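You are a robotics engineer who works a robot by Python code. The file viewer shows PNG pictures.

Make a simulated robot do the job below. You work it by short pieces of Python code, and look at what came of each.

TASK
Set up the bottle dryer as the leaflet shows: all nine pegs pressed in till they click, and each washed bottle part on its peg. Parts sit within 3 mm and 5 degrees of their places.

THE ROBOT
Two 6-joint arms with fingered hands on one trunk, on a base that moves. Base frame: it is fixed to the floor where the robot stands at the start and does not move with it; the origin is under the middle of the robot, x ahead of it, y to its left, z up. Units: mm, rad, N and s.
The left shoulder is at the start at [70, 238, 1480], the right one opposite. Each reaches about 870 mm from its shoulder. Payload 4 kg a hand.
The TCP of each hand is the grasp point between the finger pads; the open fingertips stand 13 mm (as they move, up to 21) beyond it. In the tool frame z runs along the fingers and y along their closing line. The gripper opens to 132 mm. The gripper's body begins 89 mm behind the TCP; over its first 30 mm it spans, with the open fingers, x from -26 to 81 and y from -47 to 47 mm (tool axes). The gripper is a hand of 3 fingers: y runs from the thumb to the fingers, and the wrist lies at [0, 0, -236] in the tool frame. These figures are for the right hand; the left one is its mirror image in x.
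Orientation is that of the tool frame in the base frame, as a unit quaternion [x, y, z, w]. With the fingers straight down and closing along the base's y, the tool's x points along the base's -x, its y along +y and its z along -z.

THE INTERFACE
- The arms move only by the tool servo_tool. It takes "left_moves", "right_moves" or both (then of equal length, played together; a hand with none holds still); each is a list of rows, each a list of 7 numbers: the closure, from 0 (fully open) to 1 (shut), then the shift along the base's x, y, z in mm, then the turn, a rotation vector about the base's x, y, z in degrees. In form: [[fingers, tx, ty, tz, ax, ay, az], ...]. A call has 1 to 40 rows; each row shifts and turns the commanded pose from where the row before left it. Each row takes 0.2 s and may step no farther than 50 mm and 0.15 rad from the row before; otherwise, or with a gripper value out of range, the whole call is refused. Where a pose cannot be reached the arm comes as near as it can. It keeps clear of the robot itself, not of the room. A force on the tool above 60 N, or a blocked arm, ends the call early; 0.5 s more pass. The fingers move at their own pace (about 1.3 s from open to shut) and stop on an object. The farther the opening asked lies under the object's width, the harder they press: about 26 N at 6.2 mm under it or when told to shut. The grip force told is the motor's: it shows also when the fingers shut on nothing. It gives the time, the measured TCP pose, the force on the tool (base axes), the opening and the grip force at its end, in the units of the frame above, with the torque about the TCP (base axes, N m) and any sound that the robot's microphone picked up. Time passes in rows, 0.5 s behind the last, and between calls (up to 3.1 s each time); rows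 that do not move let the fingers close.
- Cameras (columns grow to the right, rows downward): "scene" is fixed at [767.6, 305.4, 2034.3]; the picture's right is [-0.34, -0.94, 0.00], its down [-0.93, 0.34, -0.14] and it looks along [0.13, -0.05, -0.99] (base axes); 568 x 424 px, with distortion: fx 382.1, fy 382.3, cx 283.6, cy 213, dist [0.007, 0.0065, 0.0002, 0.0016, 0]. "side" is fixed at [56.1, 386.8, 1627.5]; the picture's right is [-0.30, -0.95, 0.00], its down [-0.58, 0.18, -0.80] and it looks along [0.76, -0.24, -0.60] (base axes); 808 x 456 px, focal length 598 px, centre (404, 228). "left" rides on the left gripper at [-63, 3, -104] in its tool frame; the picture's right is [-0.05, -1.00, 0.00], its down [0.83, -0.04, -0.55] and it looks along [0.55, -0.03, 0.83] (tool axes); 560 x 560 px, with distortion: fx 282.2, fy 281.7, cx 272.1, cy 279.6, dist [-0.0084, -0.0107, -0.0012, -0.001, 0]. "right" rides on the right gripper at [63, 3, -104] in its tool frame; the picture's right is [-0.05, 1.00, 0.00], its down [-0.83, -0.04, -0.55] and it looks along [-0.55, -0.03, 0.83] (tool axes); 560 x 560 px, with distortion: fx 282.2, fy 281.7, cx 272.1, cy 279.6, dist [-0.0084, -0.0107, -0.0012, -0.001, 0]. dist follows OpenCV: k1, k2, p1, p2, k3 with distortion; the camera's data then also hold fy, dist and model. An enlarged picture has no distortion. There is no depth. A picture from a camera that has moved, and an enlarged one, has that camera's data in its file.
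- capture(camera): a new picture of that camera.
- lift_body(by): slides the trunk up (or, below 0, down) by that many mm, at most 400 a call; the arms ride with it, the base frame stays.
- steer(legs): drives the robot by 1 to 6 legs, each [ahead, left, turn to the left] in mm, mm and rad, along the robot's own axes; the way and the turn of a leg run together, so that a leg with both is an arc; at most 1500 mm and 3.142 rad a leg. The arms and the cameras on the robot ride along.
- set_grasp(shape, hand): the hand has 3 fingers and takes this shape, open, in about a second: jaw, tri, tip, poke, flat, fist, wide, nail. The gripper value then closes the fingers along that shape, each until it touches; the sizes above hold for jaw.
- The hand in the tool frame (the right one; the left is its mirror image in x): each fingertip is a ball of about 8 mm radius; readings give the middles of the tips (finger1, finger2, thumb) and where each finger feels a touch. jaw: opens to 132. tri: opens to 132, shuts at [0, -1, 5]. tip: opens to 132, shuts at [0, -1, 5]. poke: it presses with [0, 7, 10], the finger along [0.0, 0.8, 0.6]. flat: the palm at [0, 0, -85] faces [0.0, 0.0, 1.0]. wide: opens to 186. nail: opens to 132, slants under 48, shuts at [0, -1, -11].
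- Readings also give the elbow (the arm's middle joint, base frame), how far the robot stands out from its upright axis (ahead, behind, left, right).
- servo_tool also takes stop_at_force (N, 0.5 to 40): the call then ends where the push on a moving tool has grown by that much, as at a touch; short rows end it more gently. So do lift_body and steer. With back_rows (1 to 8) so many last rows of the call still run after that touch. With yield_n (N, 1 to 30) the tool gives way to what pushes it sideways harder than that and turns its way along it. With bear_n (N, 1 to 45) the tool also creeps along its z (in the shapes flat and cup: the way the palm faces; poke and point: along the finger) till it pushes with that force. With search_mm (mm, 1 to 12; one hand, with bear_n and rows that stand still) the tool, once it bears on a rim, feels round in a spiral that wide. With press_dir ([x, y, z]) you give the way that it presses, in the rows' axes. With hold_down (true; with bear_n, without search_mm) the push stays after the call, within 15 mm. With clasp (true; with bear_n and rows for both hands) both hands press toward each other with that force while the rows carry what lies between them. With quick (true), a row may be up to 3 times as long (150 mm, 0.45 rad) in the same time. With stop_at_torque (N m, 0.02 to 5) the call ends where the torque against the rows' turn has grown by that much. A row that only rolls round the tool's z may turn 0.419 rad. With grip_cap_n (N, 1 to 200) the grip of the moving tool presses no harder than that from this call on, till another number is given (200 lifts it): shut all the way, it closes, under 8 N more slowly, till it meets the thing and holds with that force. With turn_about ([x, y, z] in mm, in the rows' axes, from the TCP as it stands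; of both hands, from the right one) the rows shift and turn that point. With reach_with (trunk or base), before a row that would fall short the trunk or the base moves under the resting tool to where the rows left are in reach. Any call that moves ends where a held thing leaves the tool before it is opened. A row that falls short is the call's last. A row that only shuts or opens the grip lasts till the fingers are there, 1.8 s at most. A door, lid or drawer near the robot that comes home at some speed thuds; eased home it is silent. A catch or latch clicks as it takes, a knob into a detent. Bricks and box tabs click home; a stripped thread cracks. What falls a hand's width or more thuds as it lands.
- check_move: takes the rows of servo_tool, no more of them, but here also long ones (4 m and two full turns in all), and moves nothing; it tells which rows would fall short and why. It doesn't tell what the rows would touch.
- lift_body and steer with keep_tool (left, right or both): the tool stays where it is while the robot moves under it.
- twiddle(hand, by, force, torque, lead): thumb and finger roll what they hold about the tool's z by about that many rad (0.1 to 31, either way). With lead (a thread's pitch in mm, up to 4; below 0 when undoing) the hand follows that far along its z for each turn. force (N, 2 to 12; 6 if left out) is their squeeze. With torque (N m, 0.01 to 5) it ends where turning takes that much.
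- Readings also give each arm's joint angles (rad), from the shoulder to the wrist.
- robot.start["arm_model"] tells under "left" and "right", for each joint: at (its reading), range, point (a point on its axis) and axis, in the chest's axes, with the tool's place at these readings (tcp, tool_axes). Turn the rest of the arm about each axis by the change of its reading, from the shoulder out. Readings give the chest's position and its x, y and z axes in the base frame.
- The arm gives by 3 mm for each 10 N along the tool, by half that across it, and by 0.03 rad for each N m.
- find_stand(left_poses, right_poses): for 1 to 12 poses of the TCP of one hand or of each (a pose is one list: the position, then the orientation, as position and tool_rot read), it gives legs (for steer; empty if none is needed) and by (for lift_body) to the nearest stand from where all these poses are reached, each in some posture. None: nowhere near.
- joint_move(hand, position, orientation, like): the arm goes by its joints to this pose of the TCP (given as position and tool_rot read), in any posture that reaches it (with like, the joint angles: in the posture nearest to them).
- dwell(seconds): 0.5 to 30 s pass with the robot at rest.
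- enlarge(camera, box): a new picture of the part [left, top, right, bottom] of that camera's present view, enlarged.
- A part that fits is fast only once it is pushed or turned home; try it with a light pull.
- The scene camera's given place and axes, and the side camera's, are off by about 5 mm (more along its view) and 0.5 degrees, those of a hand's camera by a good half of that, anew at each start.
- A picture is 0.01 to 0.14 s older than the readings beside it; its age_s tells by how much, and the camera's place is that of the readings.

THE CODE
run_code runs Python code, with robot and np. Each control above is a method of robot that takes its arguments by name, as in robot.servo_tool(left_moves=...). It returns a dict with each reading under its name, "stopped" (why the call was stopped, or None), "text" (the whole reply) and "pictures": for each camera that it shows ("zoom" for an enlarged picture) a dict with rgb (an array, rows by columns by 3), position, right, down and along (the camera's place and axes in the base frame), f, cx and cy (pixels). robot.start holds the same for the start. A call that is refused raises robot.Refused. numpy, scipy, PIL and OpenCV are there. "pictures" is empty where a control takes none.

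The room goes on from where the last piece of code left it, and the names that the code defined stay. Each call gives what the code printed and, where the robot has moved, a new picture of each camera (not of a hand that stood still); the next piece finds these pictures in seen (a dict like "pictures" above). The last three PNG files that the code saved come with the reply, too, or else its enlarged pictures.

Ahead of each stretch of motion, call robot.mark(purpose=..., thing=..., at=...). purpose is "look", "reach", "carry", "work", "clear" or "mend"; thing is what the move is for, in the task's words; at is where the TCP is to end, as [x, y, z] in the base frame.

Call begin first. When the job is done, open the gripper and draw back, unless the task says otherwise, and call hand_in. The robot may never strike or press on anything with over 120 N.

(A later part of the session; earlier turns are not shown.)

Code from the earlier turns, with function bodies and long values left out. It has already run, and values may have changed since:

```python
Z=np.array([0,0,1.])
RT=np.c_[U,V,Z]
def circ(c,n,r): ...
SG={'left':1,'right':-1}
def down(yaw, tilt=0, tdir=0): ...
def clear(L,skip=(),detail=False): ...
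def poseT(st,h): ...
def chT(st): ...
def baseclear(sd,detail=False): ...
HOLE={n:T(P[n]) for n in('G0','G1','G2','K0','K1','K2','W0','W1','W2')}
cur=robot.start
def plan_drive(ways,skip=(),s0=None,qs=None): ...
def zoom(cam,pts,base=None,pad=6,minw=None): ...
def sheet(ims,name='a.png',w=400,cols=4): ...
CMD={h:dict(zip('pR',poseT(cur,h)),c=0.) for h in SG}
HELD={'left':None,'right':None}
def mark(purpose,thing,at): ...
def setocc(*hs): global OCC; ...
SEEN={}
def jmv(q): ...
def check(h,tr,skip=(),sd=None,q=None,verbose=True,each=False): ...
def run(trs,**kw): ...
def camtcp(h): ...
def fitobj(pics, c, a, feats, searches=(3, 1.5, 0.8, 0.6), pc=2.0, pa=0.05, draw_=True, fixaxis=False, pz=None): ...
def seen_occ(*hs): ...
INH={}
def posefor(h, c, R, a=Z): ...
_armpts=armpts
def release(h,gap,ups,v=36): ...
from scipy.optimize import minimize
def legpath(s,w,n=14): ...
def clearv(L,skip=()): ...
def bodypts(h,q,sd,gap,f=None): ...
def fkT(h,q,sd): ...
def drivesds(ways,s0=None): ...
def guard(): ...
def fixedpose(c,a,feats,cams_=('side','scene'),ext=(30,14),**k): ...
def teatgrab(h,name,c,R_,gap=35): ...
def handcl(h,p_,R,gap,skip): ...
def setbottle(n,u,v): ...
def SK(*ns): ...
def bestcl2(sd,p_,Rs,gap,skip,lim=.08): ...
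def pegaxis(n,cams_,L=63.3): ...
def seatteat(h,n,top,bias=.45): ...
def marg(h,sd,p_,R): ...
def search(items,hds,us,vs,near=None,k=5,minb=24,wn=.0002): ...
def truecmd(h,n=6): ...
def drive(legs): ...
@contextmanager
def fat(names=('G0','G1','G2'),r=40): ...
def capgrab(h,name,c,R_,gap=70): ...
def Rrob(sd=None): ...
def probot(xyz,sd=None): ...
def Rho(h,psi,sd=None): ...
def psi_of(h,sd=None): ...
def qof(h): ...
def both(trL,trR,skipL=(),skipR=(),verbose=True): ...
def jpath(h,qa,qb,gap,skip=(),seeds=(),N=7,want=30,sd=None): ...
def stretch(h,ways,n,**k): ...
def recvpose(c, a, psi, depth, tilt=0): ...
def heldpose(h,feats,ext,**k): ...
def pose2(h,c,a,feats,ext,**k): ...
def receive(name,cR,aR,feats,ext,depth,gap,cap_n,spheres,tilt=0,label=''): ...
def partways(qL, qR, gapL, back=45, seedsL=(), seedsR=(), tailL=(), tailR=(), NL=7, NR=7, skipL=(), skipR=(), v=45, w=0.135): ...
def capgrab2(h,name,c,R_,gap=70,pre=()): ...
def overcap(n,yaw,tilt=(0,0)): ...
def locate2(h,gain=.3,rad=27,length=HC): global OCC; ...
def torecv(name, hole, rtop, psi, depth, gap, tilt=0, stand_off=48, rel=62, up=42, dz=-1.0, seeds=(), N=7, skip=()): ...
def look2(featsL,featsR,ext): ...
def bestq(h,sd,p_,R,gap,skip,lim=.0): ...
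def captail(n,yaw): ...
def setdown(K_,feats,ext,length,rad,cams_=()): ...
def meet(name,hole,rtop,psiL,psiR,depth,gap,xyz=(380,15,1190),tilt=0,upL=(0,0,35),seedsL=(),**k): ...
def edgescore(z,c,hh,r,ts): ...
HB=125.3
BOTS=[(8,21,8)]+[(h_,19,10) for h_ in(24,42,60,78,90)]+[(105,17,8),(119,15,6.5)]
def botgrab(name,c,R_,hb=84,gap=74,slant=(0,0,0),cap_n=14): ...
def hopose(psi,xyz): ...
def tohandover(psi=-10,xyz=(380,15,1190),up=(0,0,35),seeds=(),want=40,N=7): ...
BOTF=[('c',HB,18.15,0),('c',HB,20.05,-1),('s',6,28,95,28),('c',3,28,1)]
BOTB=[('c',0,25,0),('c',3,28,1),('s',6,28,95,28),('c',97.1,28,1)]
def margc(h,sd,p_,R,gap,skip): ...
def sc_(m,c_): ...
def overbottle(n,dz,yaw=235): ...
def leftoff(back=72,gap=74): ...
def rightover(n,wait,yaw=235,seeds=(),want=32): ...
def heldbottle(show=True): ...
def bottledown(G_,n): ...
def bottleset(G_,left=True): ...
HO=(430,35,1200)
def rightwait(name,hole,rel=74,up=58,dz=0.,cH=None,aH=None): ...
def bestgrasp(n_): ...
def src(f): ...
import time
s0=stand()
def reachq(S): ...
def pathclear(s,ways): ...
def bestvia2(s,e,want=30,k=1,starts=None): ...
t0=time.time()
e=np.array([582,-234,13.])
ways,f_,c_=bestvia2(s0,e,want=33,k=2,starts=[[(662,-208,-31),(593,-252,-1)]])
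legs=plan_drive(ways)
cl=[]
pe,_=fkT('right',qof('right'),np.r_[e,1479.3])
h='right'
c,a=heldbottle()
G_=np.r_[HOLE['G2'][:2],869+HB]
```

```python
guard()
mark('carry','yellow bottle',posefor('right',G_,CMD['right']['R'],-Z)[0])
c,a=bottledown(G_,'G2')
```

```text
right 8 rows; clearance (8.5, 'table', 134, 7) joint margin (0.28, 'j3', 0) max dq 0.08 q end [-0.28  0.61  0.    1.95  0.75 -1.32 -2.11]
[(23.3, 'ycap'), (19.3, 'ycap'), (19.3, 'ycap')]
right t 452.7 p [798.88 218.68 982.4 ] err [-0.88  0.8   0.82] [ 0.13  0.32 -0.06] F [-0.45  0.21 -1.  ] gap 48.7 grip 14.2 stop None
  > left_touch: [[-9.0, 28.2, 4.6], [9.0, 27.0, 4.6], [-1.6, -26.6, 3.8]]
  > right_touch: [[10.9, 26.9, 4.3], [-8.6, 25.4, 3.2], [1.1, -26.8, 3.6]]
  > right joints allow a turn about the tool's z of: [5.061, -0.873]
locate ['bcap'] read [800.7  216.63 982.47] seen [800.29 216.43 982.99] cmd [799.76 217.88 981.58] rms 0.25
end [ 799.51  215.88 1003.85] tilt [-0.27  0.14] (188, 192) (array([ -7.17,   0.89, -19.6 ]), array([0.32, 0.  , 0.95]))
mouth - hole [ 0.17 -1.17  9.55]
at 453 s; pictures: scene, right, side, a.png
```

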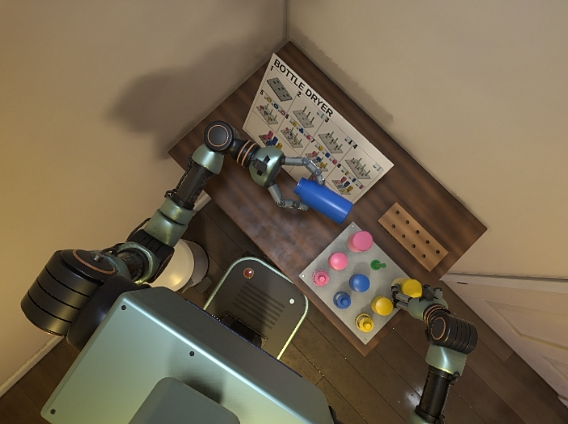

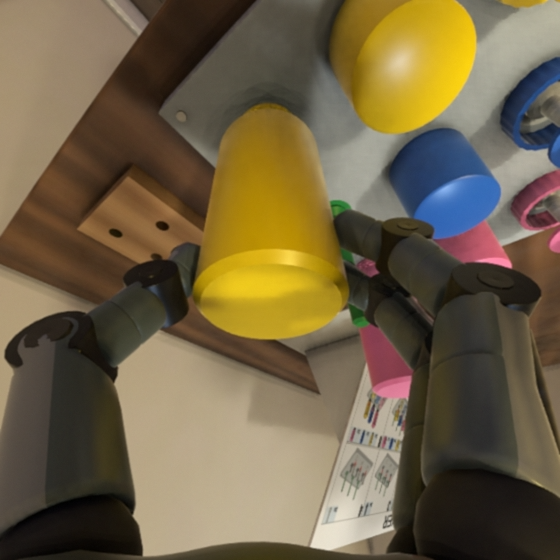

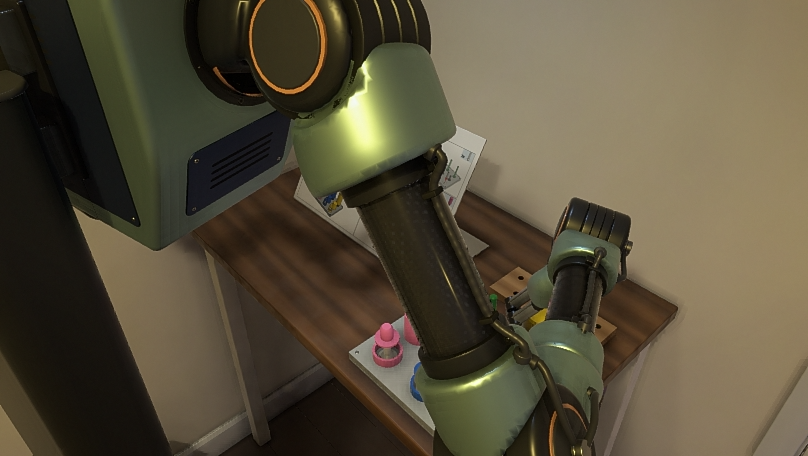

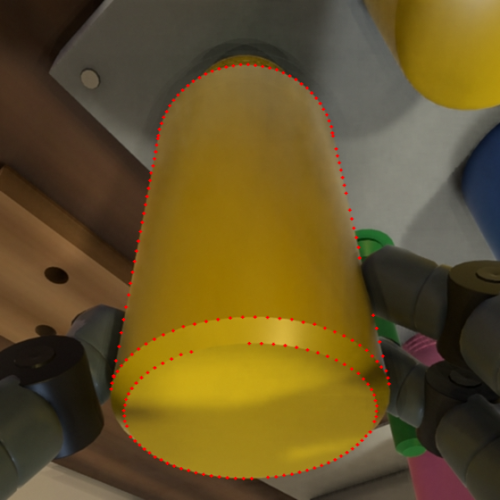

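```python
guard()
c,a=bottleset(G_)
print(np.array(cur['right_ft_force'])@RT)
```

```text
right t 454.6 p [798.72 219.52 973.1 ] err [-0.92  1.66  2.66] [-0.19 -0.09 -0.04] F [ 0.09 -0.04  1.1 ] gap 48.7 grip 14.5 stop stopped in row 6 (right hand): the force on the tool changed by as much as was asked; the commanded pose now lies on the row's line, as far along as the tool got
  > left_touch: [[-8.6, 27.9, 4.6], [8.7, 26.7, 5.7], [-0.4, -27.3, 4.2]]
  > right_touch: [[11.0, 27.3, 4.8], [-8.9, 26.4, 4.0], [1.1, -27.5, 2.3]]
  > right joints allow a turn about the tool's z of: [5.061, -0.873]
  > stopped in row 6 (right hand): the force on the tool changed by as much as was asked; the commanded pose now lies on the row's line, as far along as the tool got
locate [] read [799.67 218.76 972.71] seen [799.67 218.76 972.71] cmd [798.72 219.52 973.1 ] rms 0.0
end [798.78 218.22 993.79] tilt [ 0.16 -0.07] (187, 192) (array([ -7.14,   0.94, -19.83]), array([ 0.32, -0.  ,  0.95]))
mouth - hole [ 0.37  0.72 -0.51] end [0.03 0.86]
scene [-0.11  0.43 -0.  ] (120, 124)
side [ 0.86  0.75 -0.  ] (51, 79)
[ 0.09 -0.04  1.1 ]
at 455 s; pictures: scene, right, side, a.png
```

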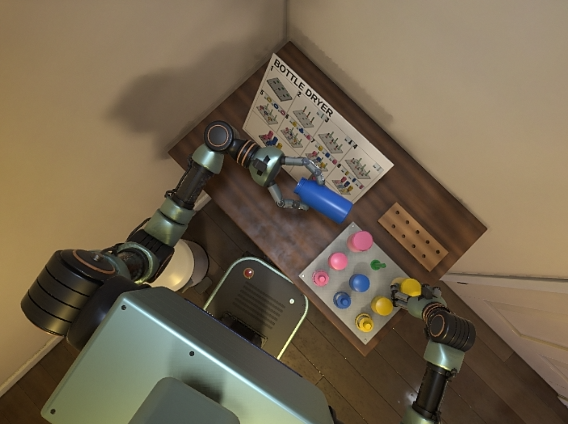

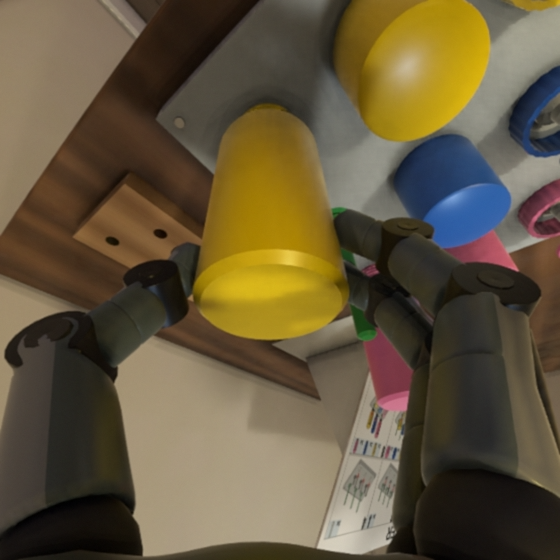

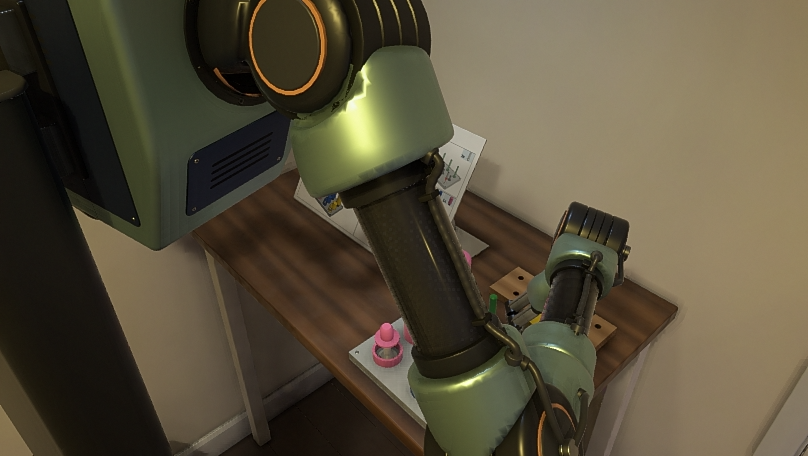

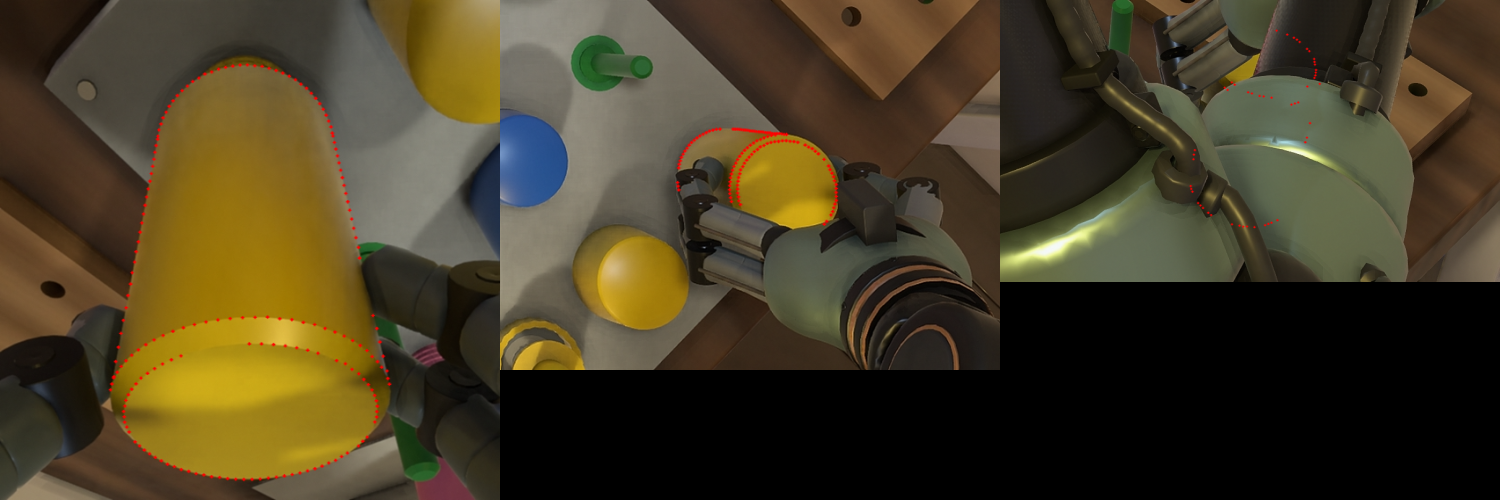

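```python
guard()
l0=CMD['left'];ct,at=INH['left'];cH=l0['p']+l0['R']@ct;aH=l0['R']@at;print(cH,aH,probot(HO)-88*Rrob()[:,1],Rrob()[:,1])
trR,qb=rightwait('ybottle','G2',cH=cH,aH=aH)
res=both([dict(CMD['left'])],trR,skipR=('ybottle',));print(res)
check('right',trR,each=True)
```

```text
[ 529.77  193.05 1202.31] [-0.97 -0.23  0.  ] [ 534.17  194.9  1199.96] [-0.97 -0.23  0.  ]
left 21 rows; clearance (179.5, 'leaf', 3, 0) joint margin (0.29, 'j1', 0) max dq 0.02 q end [ 0.05  0.13  0.    1.73  1.7  -1.55 -0.14]
right 21 rows; clearance (20.0, 'G2', 9, 0) joint margin (0.43, 'j3', 6) max dq 0.12 q end [-0.21  0.32  0.    1.97  1.8  -1.11 -1.38]
arm to arm [274. 274. 274. 271. 262. 249. 231. 207. 186. 164. 143. 122. 104.  88.  74.  60.  48.  38.  30.  28.  28.]
(20.0, 0.29, np.float64(27.57378591137595))
0 [799. 220. 973.] [-0.27  0.57  0.    1.92  0.72 -1.32 -2.13] (-2.5, 'ybottle', 9)
1 [799. 220. 973.] [-0.27  0.57  0.    1.92  0.72 -1.32 -2.13] (2.4, 'ybottle', 9)
2 [799. 220. 973.] [-0.27  0.57  0.    1.92  0.72 -1.32 -2.13] (7.4, 'ybottle', 9)
3 [799. 220. 982.] [-0.27  0.59  0.    1.95  0.74 -1.33 -2.11] (7.4, 'ybottle', 9)
4 [ 799.  220. 1000.] [-0.27  0.64  0.    2.    0.77 -1.36 -2.06] (7.4, 'ybottle', 9)
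5 [ 799.  220. 1028.] [-0.27  0.72  0.    2.06  0.82 -1.38 -1.99] (21.3, 'ybottle', 9)
6 [ 784.  219. 1043.] [-0.27  0.76  0.    2.08  0.92 -1.35 -1.93] (34.7, 'ybottle', 29)
7 [ 760.  218. 1056.] [-0.26  0.77  0.    2.08  1.04 -1.28 -1.87] (41.7, 'ybottle', 29)
8 [ 741.  217. 1069.] [-0.26  0.78  0.    2.08  1.15 -1.23 -1.82] (52.2, 'ybottle', 29)
9 [ 722.  216. 1081.] [-0.26  0.78  0.    2.07  1.24 -1.19 -1.77] (65.0, 'ybottle', 29)
10 [ 704.  215. 1094.] [-0.26  0.77  0.    2.07  1.32 -1.15 -1.73] (79.9, 'ybottle', 29)
11 [ 687.  214. 1106.] [-0.25  0.75  0.    2.06  1.4  -1.12 -1.69] (94.1, 'ybottle', 26)
12 [ 670.  212. 1119.] [-0.25  0.71  0.    2.06  1.47 -1.1  -1.65] (94.3, 'pbottle', 29)
13 [ 654.  211. 1131.] [-0.24  0.67  0.    2.05  1.53 -1.08 -1.61] (95.7, 'pbottle', 29)
14 [ 638.  209. 1143.] [-0.24  0.63  0.    2.04  1.59 -1.07 -1.57] (101.6, 'pbottle', 29)
15 [ 623.  207. 1155.] [-0.23  0.57  0.    2.03  1.64 -1.07 -1.54] (111.0, 'pbottle', 29)
16 [ 608.  205. 1167.] [-0.23  0.51  0.    2.02  1.69 -1.07 -1.5 ] (119.2, 'pbottle', 26)
17 [ 593.  204. 1179.] [-0.22  0.45  0.    2.    1.73 -1.08 -1.46] (127.0, 'pbottle', 23)
18 [ 579.  202. 1191.] [-0.21  0.38  0.    1.98  1.77 -1.09 -1.42] (133.5, 'pbottle', 23)
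19 [ 570.  201. 1198.] [-0.21  0.33  0.    1.97  1.79 -1.1  -1.39] (138.1, 'pbottle', 23)
20 [ 566.  200. 1201.] [-0.21  0.32  0.    1.97  1.8  -1.11 -1.38] (140.0, 'pbottle', 23)
right 21 rows; clearance (-2.5, 'ybottle', 9, 0) joint margin (0.43, 'j3', 6) max dq 0.12 q end [-0.21  0.32  0.    1.97  1.8  -1.11 -1.38]
at 455 s; pictures: none, as the robot has not moved
```

```python
guard()
mark('clear','yellow bottle',trR[-1]['p'])
r=run({'right':trR})
cR,aR=look2(BOTF,BOTB,(30,HB))
setocc()
for n in ('G2','G0'):
    Gn=np.r_[HOLE[n][:2],869+HB];seen_occ('left','right')
    try:
        c_,a_=fixedpose(Gn,-Z,BOTB,('scene',),ext=(75,62),pz=.1,pa=.01);print(n,c_-Gn)
    except Exception as ex: print(n,ex)
    setocc()
```

```text
right t 460.2 p [ 567.79  198.82 1201.  ] err [ 1.32 -1.23 -0.34] [-0.25 -0.11 -0.23] F [-0.41  0.3   0.7 ] gap 72.9 grip 0.0 stop None
  > left_touch: [[-9.4, 27.9, 5.1], [9.0, 26.8, 4.2], [-0.7, -27.4, 3.9]]
  > right joints allow a turn about the tool's z of: [4.363, -1.571]
left sees origin [ 527.92  193.12 1198.77] axis [-0.97 -0.24  0.04] (128, 180)
(array([ 0.95,  0.71, 88.01]), array([-0.04,  0.01, -1.  ]))
right sees origin [ 532.09  195.91 1200.91] axis [-0.97 -0.25  0.03] (187, 188)
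in right tool frame [ 7.79  0.38 34.92] [0.36 0.03 0.93]
origin [798.73 217.38 994.3 ] tilt [-0.09  0.1 ] (93, 126)
G2 [-0.02  0.02 -0.  ]
origin [618.57 217.82 994.3 ] tilt [-0.07 -0.09] (134, 135)
G0 [-0.4   0.77 -0.  ]
at 460 s; pictures: scene, right, side, b.png, a.png
```

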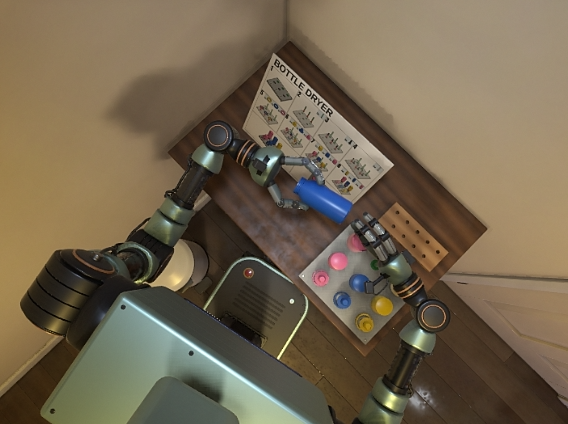

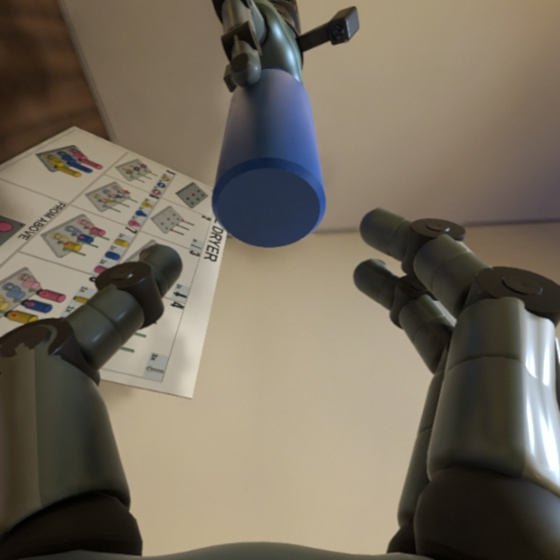

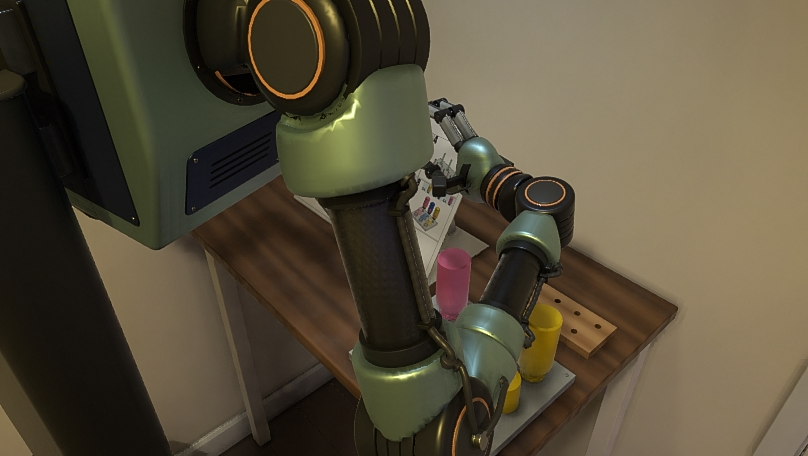

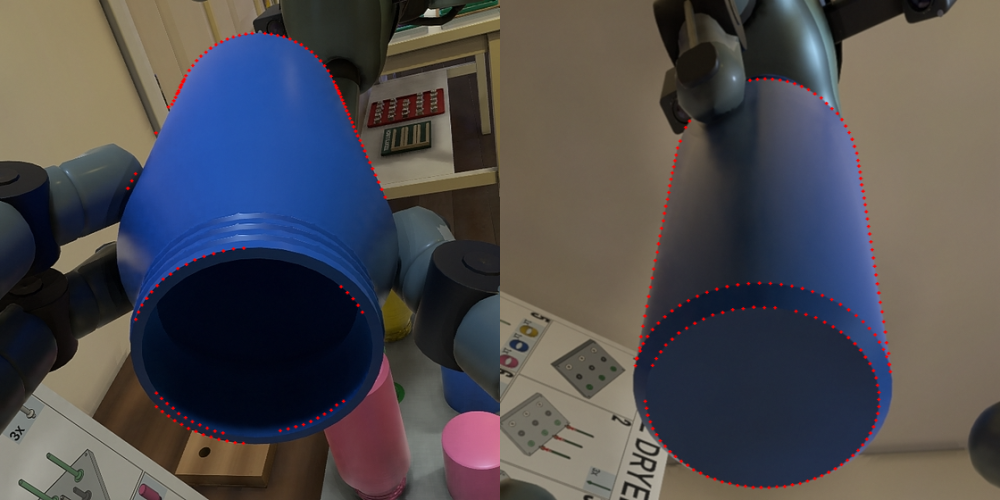

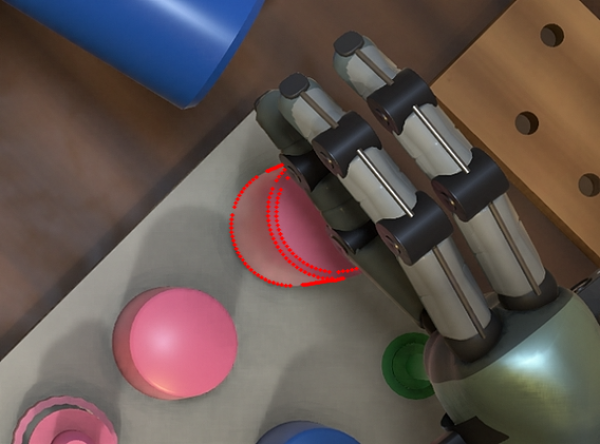

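```python
guard()
sd=chT(cur);keep=(INH['right'],HELD['right'])
def trial(tilt,yaw,depth=25,sd=sd):
    R=down(yaw,tilt,yaw+90);G1_=np.r_[HOLE['G1'][:2],869+HB];out=[]
    for dz in(0,60,125):
        p=G1_+[0,0,dz-depth]-4.6*R[:,2]-.9*R[:,1];q=bestq('right',sd,p,R,0,())
        if q is None: return None
        out.append((round(float(jmv(q).min()),2),int(jmv(q).argmin())))
        if dz==0: cl=[clear(_armpts('right',q,sd,g),('G1',),1)[0][:2] for g in(49.5,68)]
    return out,cl
for tilt in(15,20,28):
    for yaw in(225,235,245,255,265,275): print(tilt,yaw,trial(tilt,yaw))
```

```text
15 225 ([(0.27, 1), (0.26, 5), (0.05, 5)], [(19.0, 'ybottle'), (18.2, 'ybottle')])
15 235 ([(0.31, 1), (0.24, 5), (0.05, 5)], [(26.4, 'ybottle'), (26.0, 'pbottle')])
15 245 ([(0.33, 1), (0.23, 5), (0.04, 5)], [(33.3, 'pbottle'), (33.1, 'pbottle')])
15 255 ([(0.35, 1), (0.2, 5), (0.02, 5)], [(38.9, 'pbottle'), (37.2, 'bcap')])
15 265 None
15 275 None
20 225 ([(0.32, 1), (0.37, 1), (0.18, 5)], [(15.6, 'ybottle'), (14.8, 'ybottle')])
20 235 ([(0.37, 1), (0.37, 5), (0.19, 5)], [(22.8, 'ybottle'), (22.8, 'ybottle')])
20 245 ([(0.4, 1), (0.35, 5), (0.18, 5)], [(31.0, 'ybottle'), (31.8, 'ybottle')])
20 255 ([(0.42, 1), (0.31, 5), (0.16, 5)], [(38.4, 'bcap'), (36.2, 'bcap')])
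20 265 ([(0.28, 6), (0.26, 5), (0.12, 5)], [(39.0, 'bcap'), (36.5, 'bcap')])
20 275 ([(0.11, 6), (0.2, 5), (0.06, 5)], [(37.1, 'ybottle'), (37.3, 'bcap')])
28 225 ([(0.4, 1), (0.34, 3), (0.19, 3)], [(10.0, 'ybottle'), (9.2, 'ybottle')])
28 235 ([(0.46, 1), (0.38, 3), (0.24, 3)], [(17.1, 'ybottle'), (17.1, 'ybottle')])
28 245 ([(0.5, 1), (0.44, 3), (0.29, 3)], [(25.0, 'ybottle'), (25.5, 'ybottle')])
28 255 ([(0.44, 6), (0.49, 3), (0.36, 3)], [(26.9, 'ybottle'), (26.9, 'ybottle')])
28 265 ([(0.26, 6), (0.4, 6), (0.34, 5)], [(26.9, 'ybottle'), (26.9, 'ybottle')])
28 275 ([(0.08, 6), (0.22, 6), (0.24, 5)], [(26.9, 'ybottle'), (26.9, 'ybottle')])
at 460 s; pictures: none, as the robot has not moved
```

```python
guard()
res=receive('bbottle',cR,aR,BOTB,(30,HB),25,73,14,BOTS,tilt=-21,label='blue bottle');print(res)
```

```text
right t 461.9 p [ 512.26  188.94 1200.4 ] err [ 1.08 -0.94 -0.87] [-0.24 -0.14 -0.08] F [0.39 0.37 0.6 ] gap 72.9 grip 0.1 stop None
  > left_touch: [[-8.9, 27.8, 5.1], [8.8, 27.1, 5.4], [-1.1, -27.1, 3.0]]
  > right joints allow a turn about the tool's z of: [4.363, -1.571]
right sees origin [ 531.62  196.35 1200.1 ] axis [-0.97 -0.25  0.02] (185, 190)
ball plane centre in tool [-0.33  0.03  4.26] axis [ 0.36 -0.    0.93]
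right t 464.3 p [ 512.59  188.68 1200.2 ] err [ 1.4  -1.2  -1.07] [-0.24 -0.14 -0.08] F [-0.87  0.51  0.2 ] gap 48.6 grip 14.4 stop None
  > left_touch: [[-9.6, 27.6, 5.1], [8.8, 26.9, 5.0], [-0.6, -27.1, 3.8]]
  > right_touch: [[10.7, 28.3, 5.6], [-9.2, 27.0, 3.5], [1.1, -27.7, 3.7]]
  > right joints allow a turn about the tool's z of: [4.363, -1.571]
[[12.1, 33.2, 4.8], [-12.2, 32.5, 5.3], [-0.4, -32.9, 4.1]] left F [ 0.37 -0.39 -1.1 ] left gap 48.6
right sees origin [ 532.7   195.57 1201.15] axis [-0.97 -0.24  0.02] (183, 187)
(array([ -8.84,   1.43, -19.89]), array([ 0.35, -0.01,  0.94]))
(array([ 532.7 ,  195.57, 1201.15]), array([-0.97, -0.24,  0.02]))
at 464 s; pictures: scene, right, side, a.png
```

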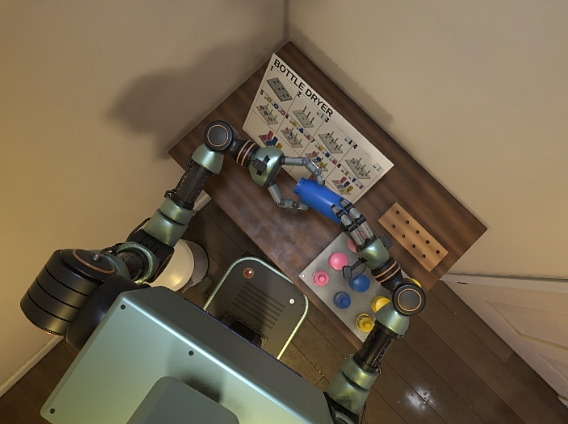

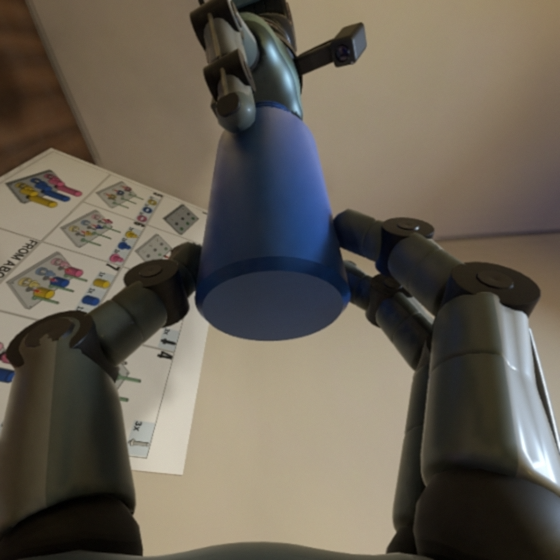

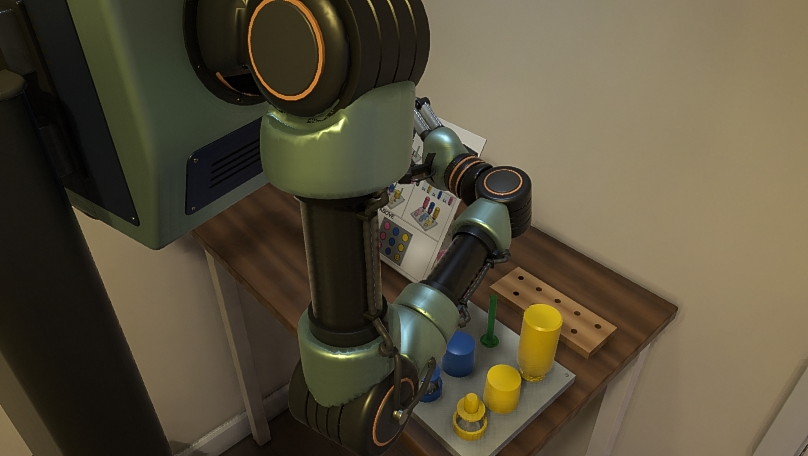

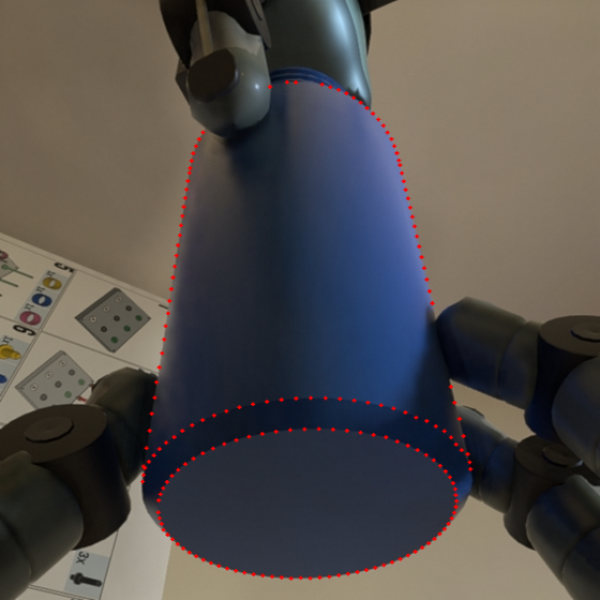

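```python
guard()
l0=CMD['left'];pb_=leftoff(90);d_=pb_-l0['p']
trL=release('left',74,[(l0['p']+.3*d_,None,None,24),(l0['p']+.6*d_,None,None,26),(pb_,None,None,28)],v=30)
G_,trR=rightover('G1',6,yaw=250,want=36)
res=both(trL,trR);print(res)
check('right',trR,each=True)
ct,at=INH['right']
print([(s['p']+s['R']@(ct+at*HB)).round().tolist() for s in trR[6:]])
```

```text
left 23 rows; clearance (107.5, 'lwall', 45, 7) joint margin (0.28, 'j1', 0) max dq 0.08 q end [ 0.05  0.41  0.    1.67  1.98 -1.53 -0.21]
right 23 rows; clearance (17.4, 'G1', 168, 22) joint margin (0.19, 'j5', 22) max dq 0.11 q end [-0.03  0.39  0.    2.16  0.71 -1.81 -2.22]
arm to arm [ -3.   1.   6.   7.  13.  22.  45.  61.  72.  86. 102. 120. 140. 161. 184. 206. 228. 251. 267. 284. 300. 310. 314.]
(17.4, 0.19, np.float64(-3.426720149055482))
0 [ 511.  190. 1201.] [-0.19  0.07  0.    1.96  1.59 -1.2  -1.35] (147.8, 'pbottle', 23)
1 [ 511.  190. 1201.] [-0.19  0.07  0.    1.96  1.59 -1.2  -1.35] (147.8, 'pbottle', 23)
2 [ 511.  190. 1201.] [-0.19  0.07  0.    1.96  1.59 -1.2  -1.35] (147.8, 'pbottle', 23)
3 [ 511.  190. 1201.] [-0.19  0.07  0.    1.96  1.59 -1.2  -1.35] (147.8, 'pbottle', 23)
4 [ 511.  190. 1201.] [-0.19  0.07  0.    1.96  1.59 -1.2  -1.35] (147.8, 'pbottle', 23)
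5 [ 511.  190. 1201.] [-0.19  0.07  0.    1.96  1.59 -1.2  -1.35] (147.8, 'pbottle', 23)
6 [ 517.  189. 1199.] [-0.19  0.1   0.    1.98  1.57 -1.2  -1.37] (145.4, 'pbottle', 23)
7 [ 526.  189. 1195.] [-0.19  0.15  0.    2.01  1.54 -1.21 -1.39] (142.5, 'pbottle', 23)
8 [ 538.  189. 1191.] [-0.19  0.2   0.    2.04  1.51 -1.21 -1.43] (141.1, 'pbottle', 23)
9 [ 549.  191. 1186.] [-0.17  0.26  0.    2.07  1.47 -1.22 -1.46] (141.8, 'pbottle', 23)
10 [ 560.  194. 1182.] [-0.16  0.31  0.    2.09  1.44 -1.24 -1.5 ] (143.2, 'pbottle', 23)
11 [ 572.  196. 1177.] [-0.15  0.35  0.    2.11  1.4  -1.26 -1.54] (142.6, 'pbottle', 143)
12 [ 584.  198. 1172.] [-0.13  0.4   0.    2.12  1.36 -1.3  -1.58] (125.9, 'pbottle', 143)
13 [ 596.  201. 1167.] [-0.12  0.43  0.    2.14  1.32 -1.33 -1.62] (109.0, 'pbottle', 155)
14 [ 609.  203. 1161.] [-0.1   0.46  0.    2.15  1.27 -1.38 -1.67] (88.9, 'pbottle', 167)
15 [ 622.  205. 1155.] [-0.08  0.49  0.    2.16  1.23 -1.43 -1.72] (70.8, 'pbottle', 167)
16 [ 636.  207. 1149.] [-0.07  0.5   0.    2.17  1.17 -1.49 -1.78] (57.1, 'pbottle', 167)
17 [ 650.  209. 1141.] [-0.05  0.5   0.    2.18  1.11 -1.55 -1.84] (46.0, 'pbottle', 167)
18 [ 665.  211. 1132.] [-0.04  0.49  0.    2.18  1.03 -1.62 -1.92] (34.7, 'pbottle', 167)
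19 [ 681.  214. 1121.] [-0.03  0.47  0.    2.18  0.94 -1.69 -2.01] (26.8, 'pbottle', 164)
20 [ 696.  216. 1108.] [-0.03  0.44  0.    2.18  0.83 -1.76 -2.11] (23.1, 'pbottle', 162)
21 [ 707.  217. 1097.] [-0.03  0.41  0.    2.17  0.74 -1.8  -2.19] (20.0, 'G1', 168)
22 [ 711.  218. 1093.] [-0.03  0.39  0.    2.16  0.71 -1.81 -2.22] (17.4, 'G1', 168)
right 23 rows; clearance (17.4, 'G1', 168, 22) joint margin (0.19, 'j5', 22) max dq 0.11 q end [-0.03  0.39  0.    2.16  0.71 -1.81 -2.22]
[[416.0, 165.0, 1197.0], [426.0, 165.0, 1184.0], [439.0, 165.0, 1169.0], [453.0, 167.0, 1155.0], [468.0, 170.0, 1141.0], [485.0, 173.0, 1126.0], [502.0, 177.0, 1113.0], [521.0, 180.0, 1099.0], [541.0, 184.0, 1086.0], [562.0, 189.0, 1073.0], [584.0, 193.0, 1060.0], [608.0, 198.0, 1047.0], [632.0, 203.0, 1034.0], [658.0, 208.0, 1020.0], [684.0, 213.0, 1005.0], [702.0, 216.0, 993.0], [709.0, 217.0, 989.0]]
at 464 s; pictures: none, as the robot has not moved
```

```python
guard()
mark('carry','blue bottle',trR[-1]['p'])
r=run({'left':trL,'right':trR})
h='right';locate2(h,.5,28,HB);c,a=heldbottle()
print('mouth - hole',c+HB*a-np.r_[G_[:2],869],CMD[h]['p'],SEEN[h][0],poseT(cur,h)[0])
```

```text
left t 470.3 p [ 356.45  150.38 1204.3 ] err [-0.37 -0.34 -0.23] [ 0.02 -0.06  0.13] F [ 0.08  0.18 -0.1 ] gap 73.8 grip 0.0 stop None
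right t 470.3 p [ 711.71  216.1  1090.6 ] err [ 1.17 -1.78 -1.96] [0.22 0.09 0.25] F [ 0.2   0.68 -1.2 ] gap 48.5 grip 13.9 stop None
  > right_touch: [[11.3, 27.2, 4.8], [-9.1, 26.5, 4.4], [1.0, -27.5, 4.7]]
  > left joints allow a turn about the tool's z of: [2.793, -3.142]
  > right joints allow a turn about the tool's z of: [5.061, -0.698]
locate ['G1', 'bcap', 'pcap', 'pteat'] read [ 711.08  217.11 1090.58] seen [ 712.31  216.   1091.25] cmd [ 710.55  217.89 1092.56] rms 1.03
end [ 711.38  214.94 1113.03] tilt [-1.06  0.83] (184, 189) (array([ -8.14,   1.48, -20.2 ]), array([ 0.33, -0.02,  0.94]))
mouth - hole [  0.18  -0.48 118.77] [ 711.43  216.94 1091.9 ] [ 712.31  216.   1091.25] [ 711.71  216.1  1090.6 ]
at 470 s; pictures: scene, right, left, side, a.png
```

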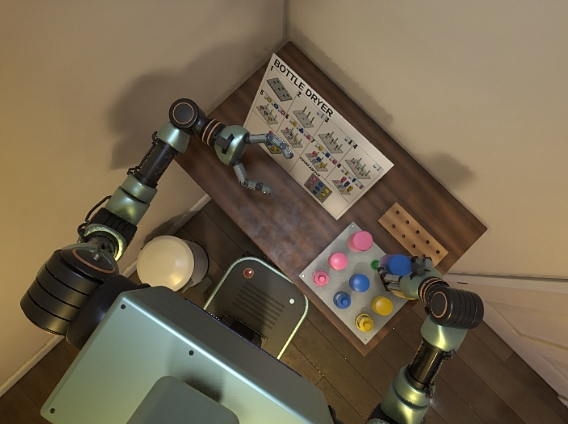

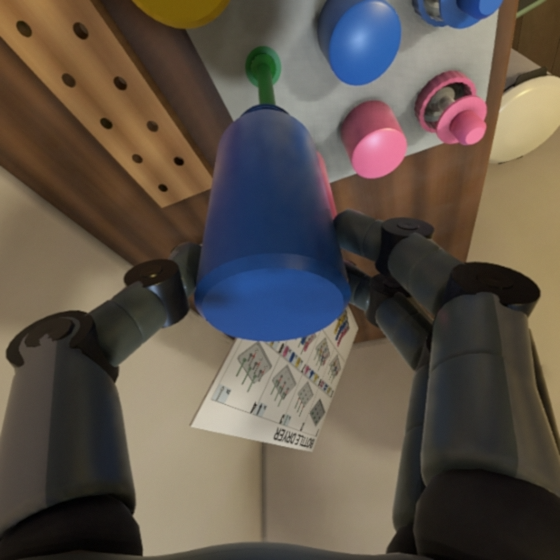

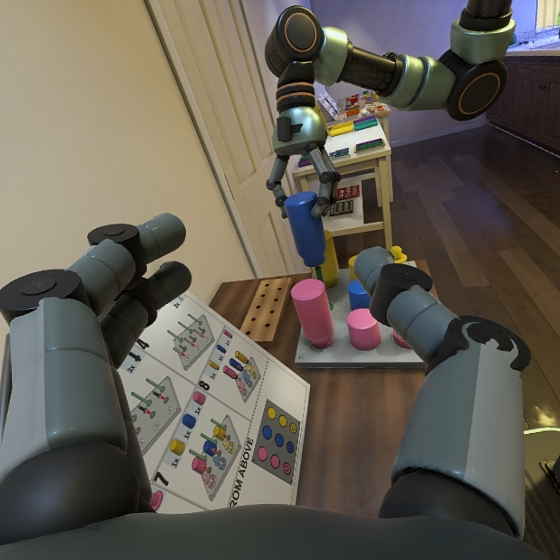

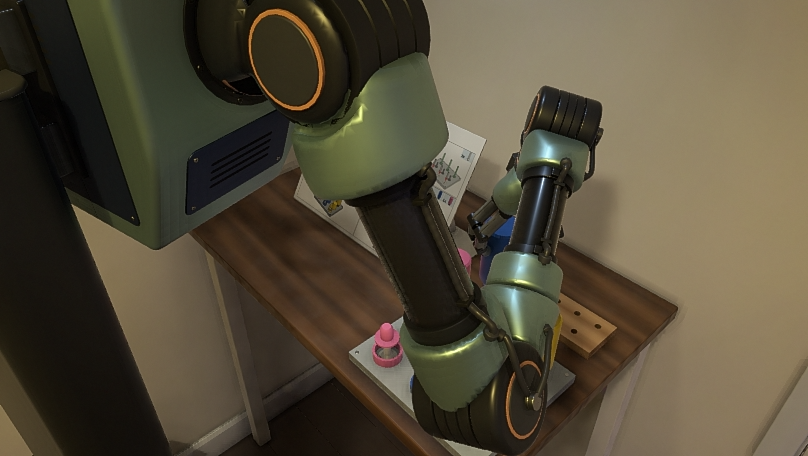

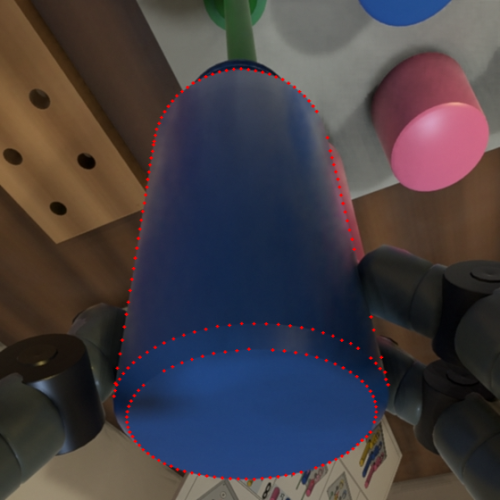

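```python
guard()
mark('carry','blue bottle',posefor('right',G_,CMD['right']['R'],-Z)[0])
c,a=bottledown(G_,'G1')
seen_occ('right')
try:
    z=zoom('scene',np.vstack([circ(c,a,32),circ(c+HB*a,a,32)]),pad=6);c2,a2=fitobj([z],c,a,BOTB,pa=.002,pz=.1);print('scene',c2-G_,fitobj.q);sheet([z['ov']],'b.png',w=600)
except Exception as ex: print(ex)
setocc()
```

```text
right 7 rows; clearance (8.5, 'table', 133, 6) joint margin (0.19, 'j5', 0) max dq 0.06 q end [-0.12  0.25  0.    1.9   0.53 -1.57 -2.45]
[(23.7, 'bcap'), (19.8, 'bcap'), (19.8, 'bcap')]
right t 472.0 p [709.23 216.92 979.1 ] err [-0.98 -1.07 -1.42] [-0.06  0.24  0.1 ] F [-0.45  0.21 -0.3 ] gap 48.5 grip 14.1 stop None
  > right_touch: [[11.1, 27.5, 5.3], [-9.3, 27.3, 3.7], [1.1, -26.5, 2.9]]
  > right joints allow a turn about the tool's z of: [5.411, -0.524]
locate ['bcap', 'pteat'] read [709.21 218.89 980.22] seen [709.2  216.81 979.32] cmd [710.21 217.99 980.52] rms 1.19
end [ 708.13  216.   1001.24] tilt [-0.42  0.06] (174, 175) (array([ -8.02,   1.48, -20.39]), array([ 0.33, -0.01,  0.94]))
mouth - hole [-1.66 -1.1   6.94]
scene [-0.73 -0.4   6.94] (125, 133)
at 472 s; pictures: scene, right, side, a.png, b.png
```

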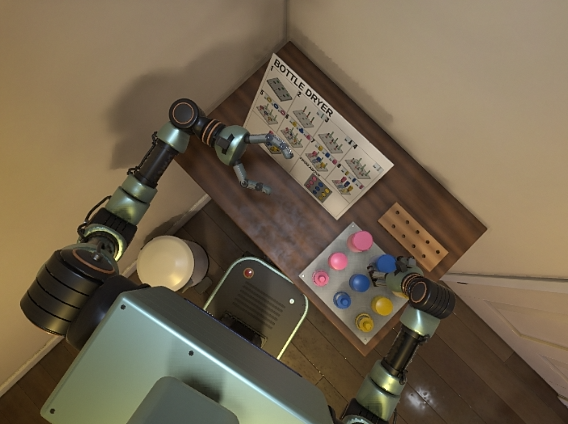

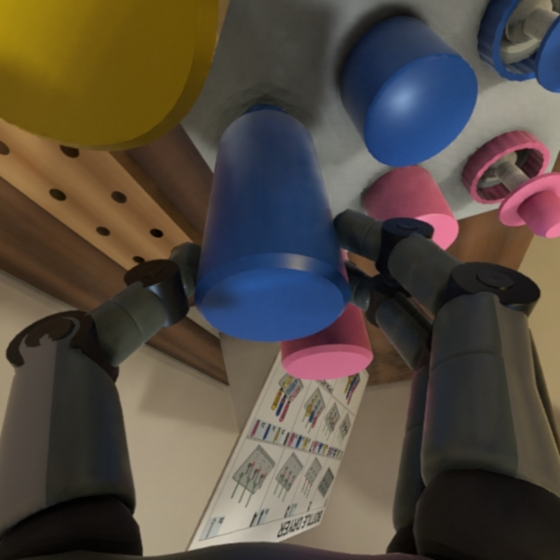

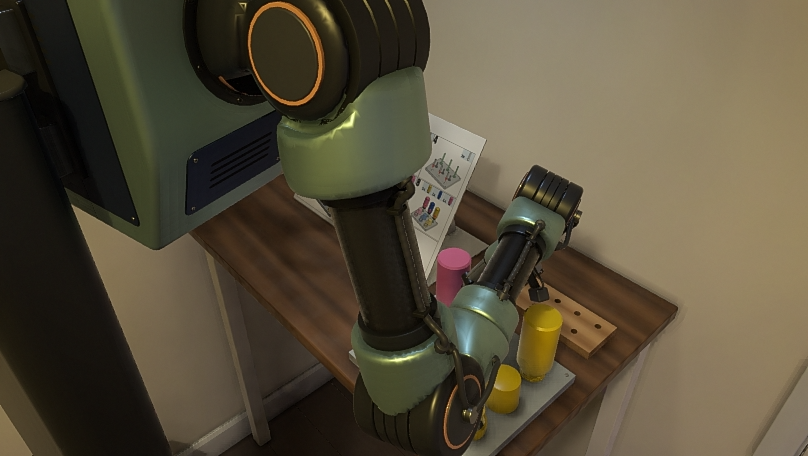

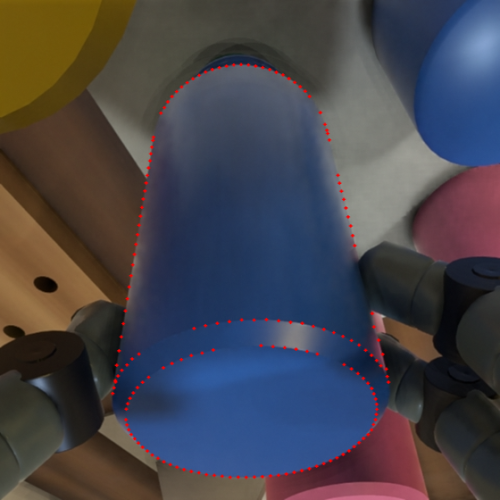

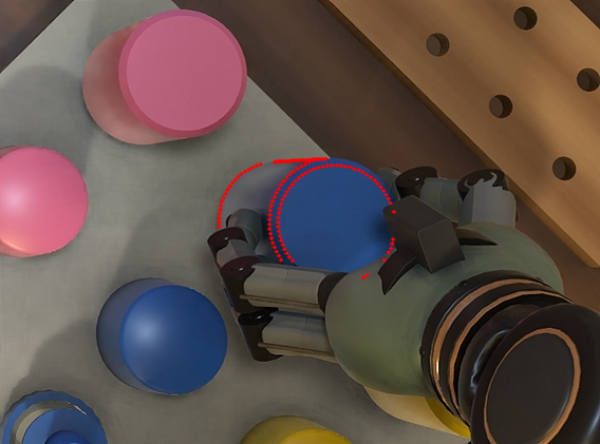

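```python
guard()
c,a=bottleset(G_)
print(np.array(cur['right_ft_force'])@RT)
```

```text
right t 473.8 p [710.82 218.94 972.  ] err [0.71 0.91 2.61] [-0.04 -0.23  0.14] F [-0.84 -0.38  0.9 ] gap 48.6 grip 14.2 stop stopped in row 6 (right hand): the force on the tool changed by as much as was asked; the commanded pose now lies on the row's line, as far along as the tool got
  > right_touch: [[11.0, 28.3, 4.5], [-9.5, 27.5, 4.1], [0.9, -26.2, 4.1]]
  > right joints allow a turn about the tool's z of: [5.411, -0.524]
  > stopped in row 6 (right hand): the force on the tool changed by as much as was asked; the commanded pose now lies on the row's line, as far along as the tool got
locate ['bcap'] read [710.17 218.99 972.7 ] seen [710.75 217.62 972.62] cmd [710.82 218.94 972.  ] rms 0.52
end [709.51 216.87 994.66] tilt [ 0.12 -0.19] (172, 173) (array([ -8.02,   1.45, -20.52]), array([ 0.33, -0.01,  0.94]))
mouth - hole [ 0.9  -0.79  0.36] end [ 0.63 -0.37]
scene [0.52 0.2  0.  ] (115, 124)
side [ 0.35 -1.12 -0.  ] (56, 79)
[-0.84 -0.38  0.9 ]
at 474 s; pictures: scene, right, side, a.png
```

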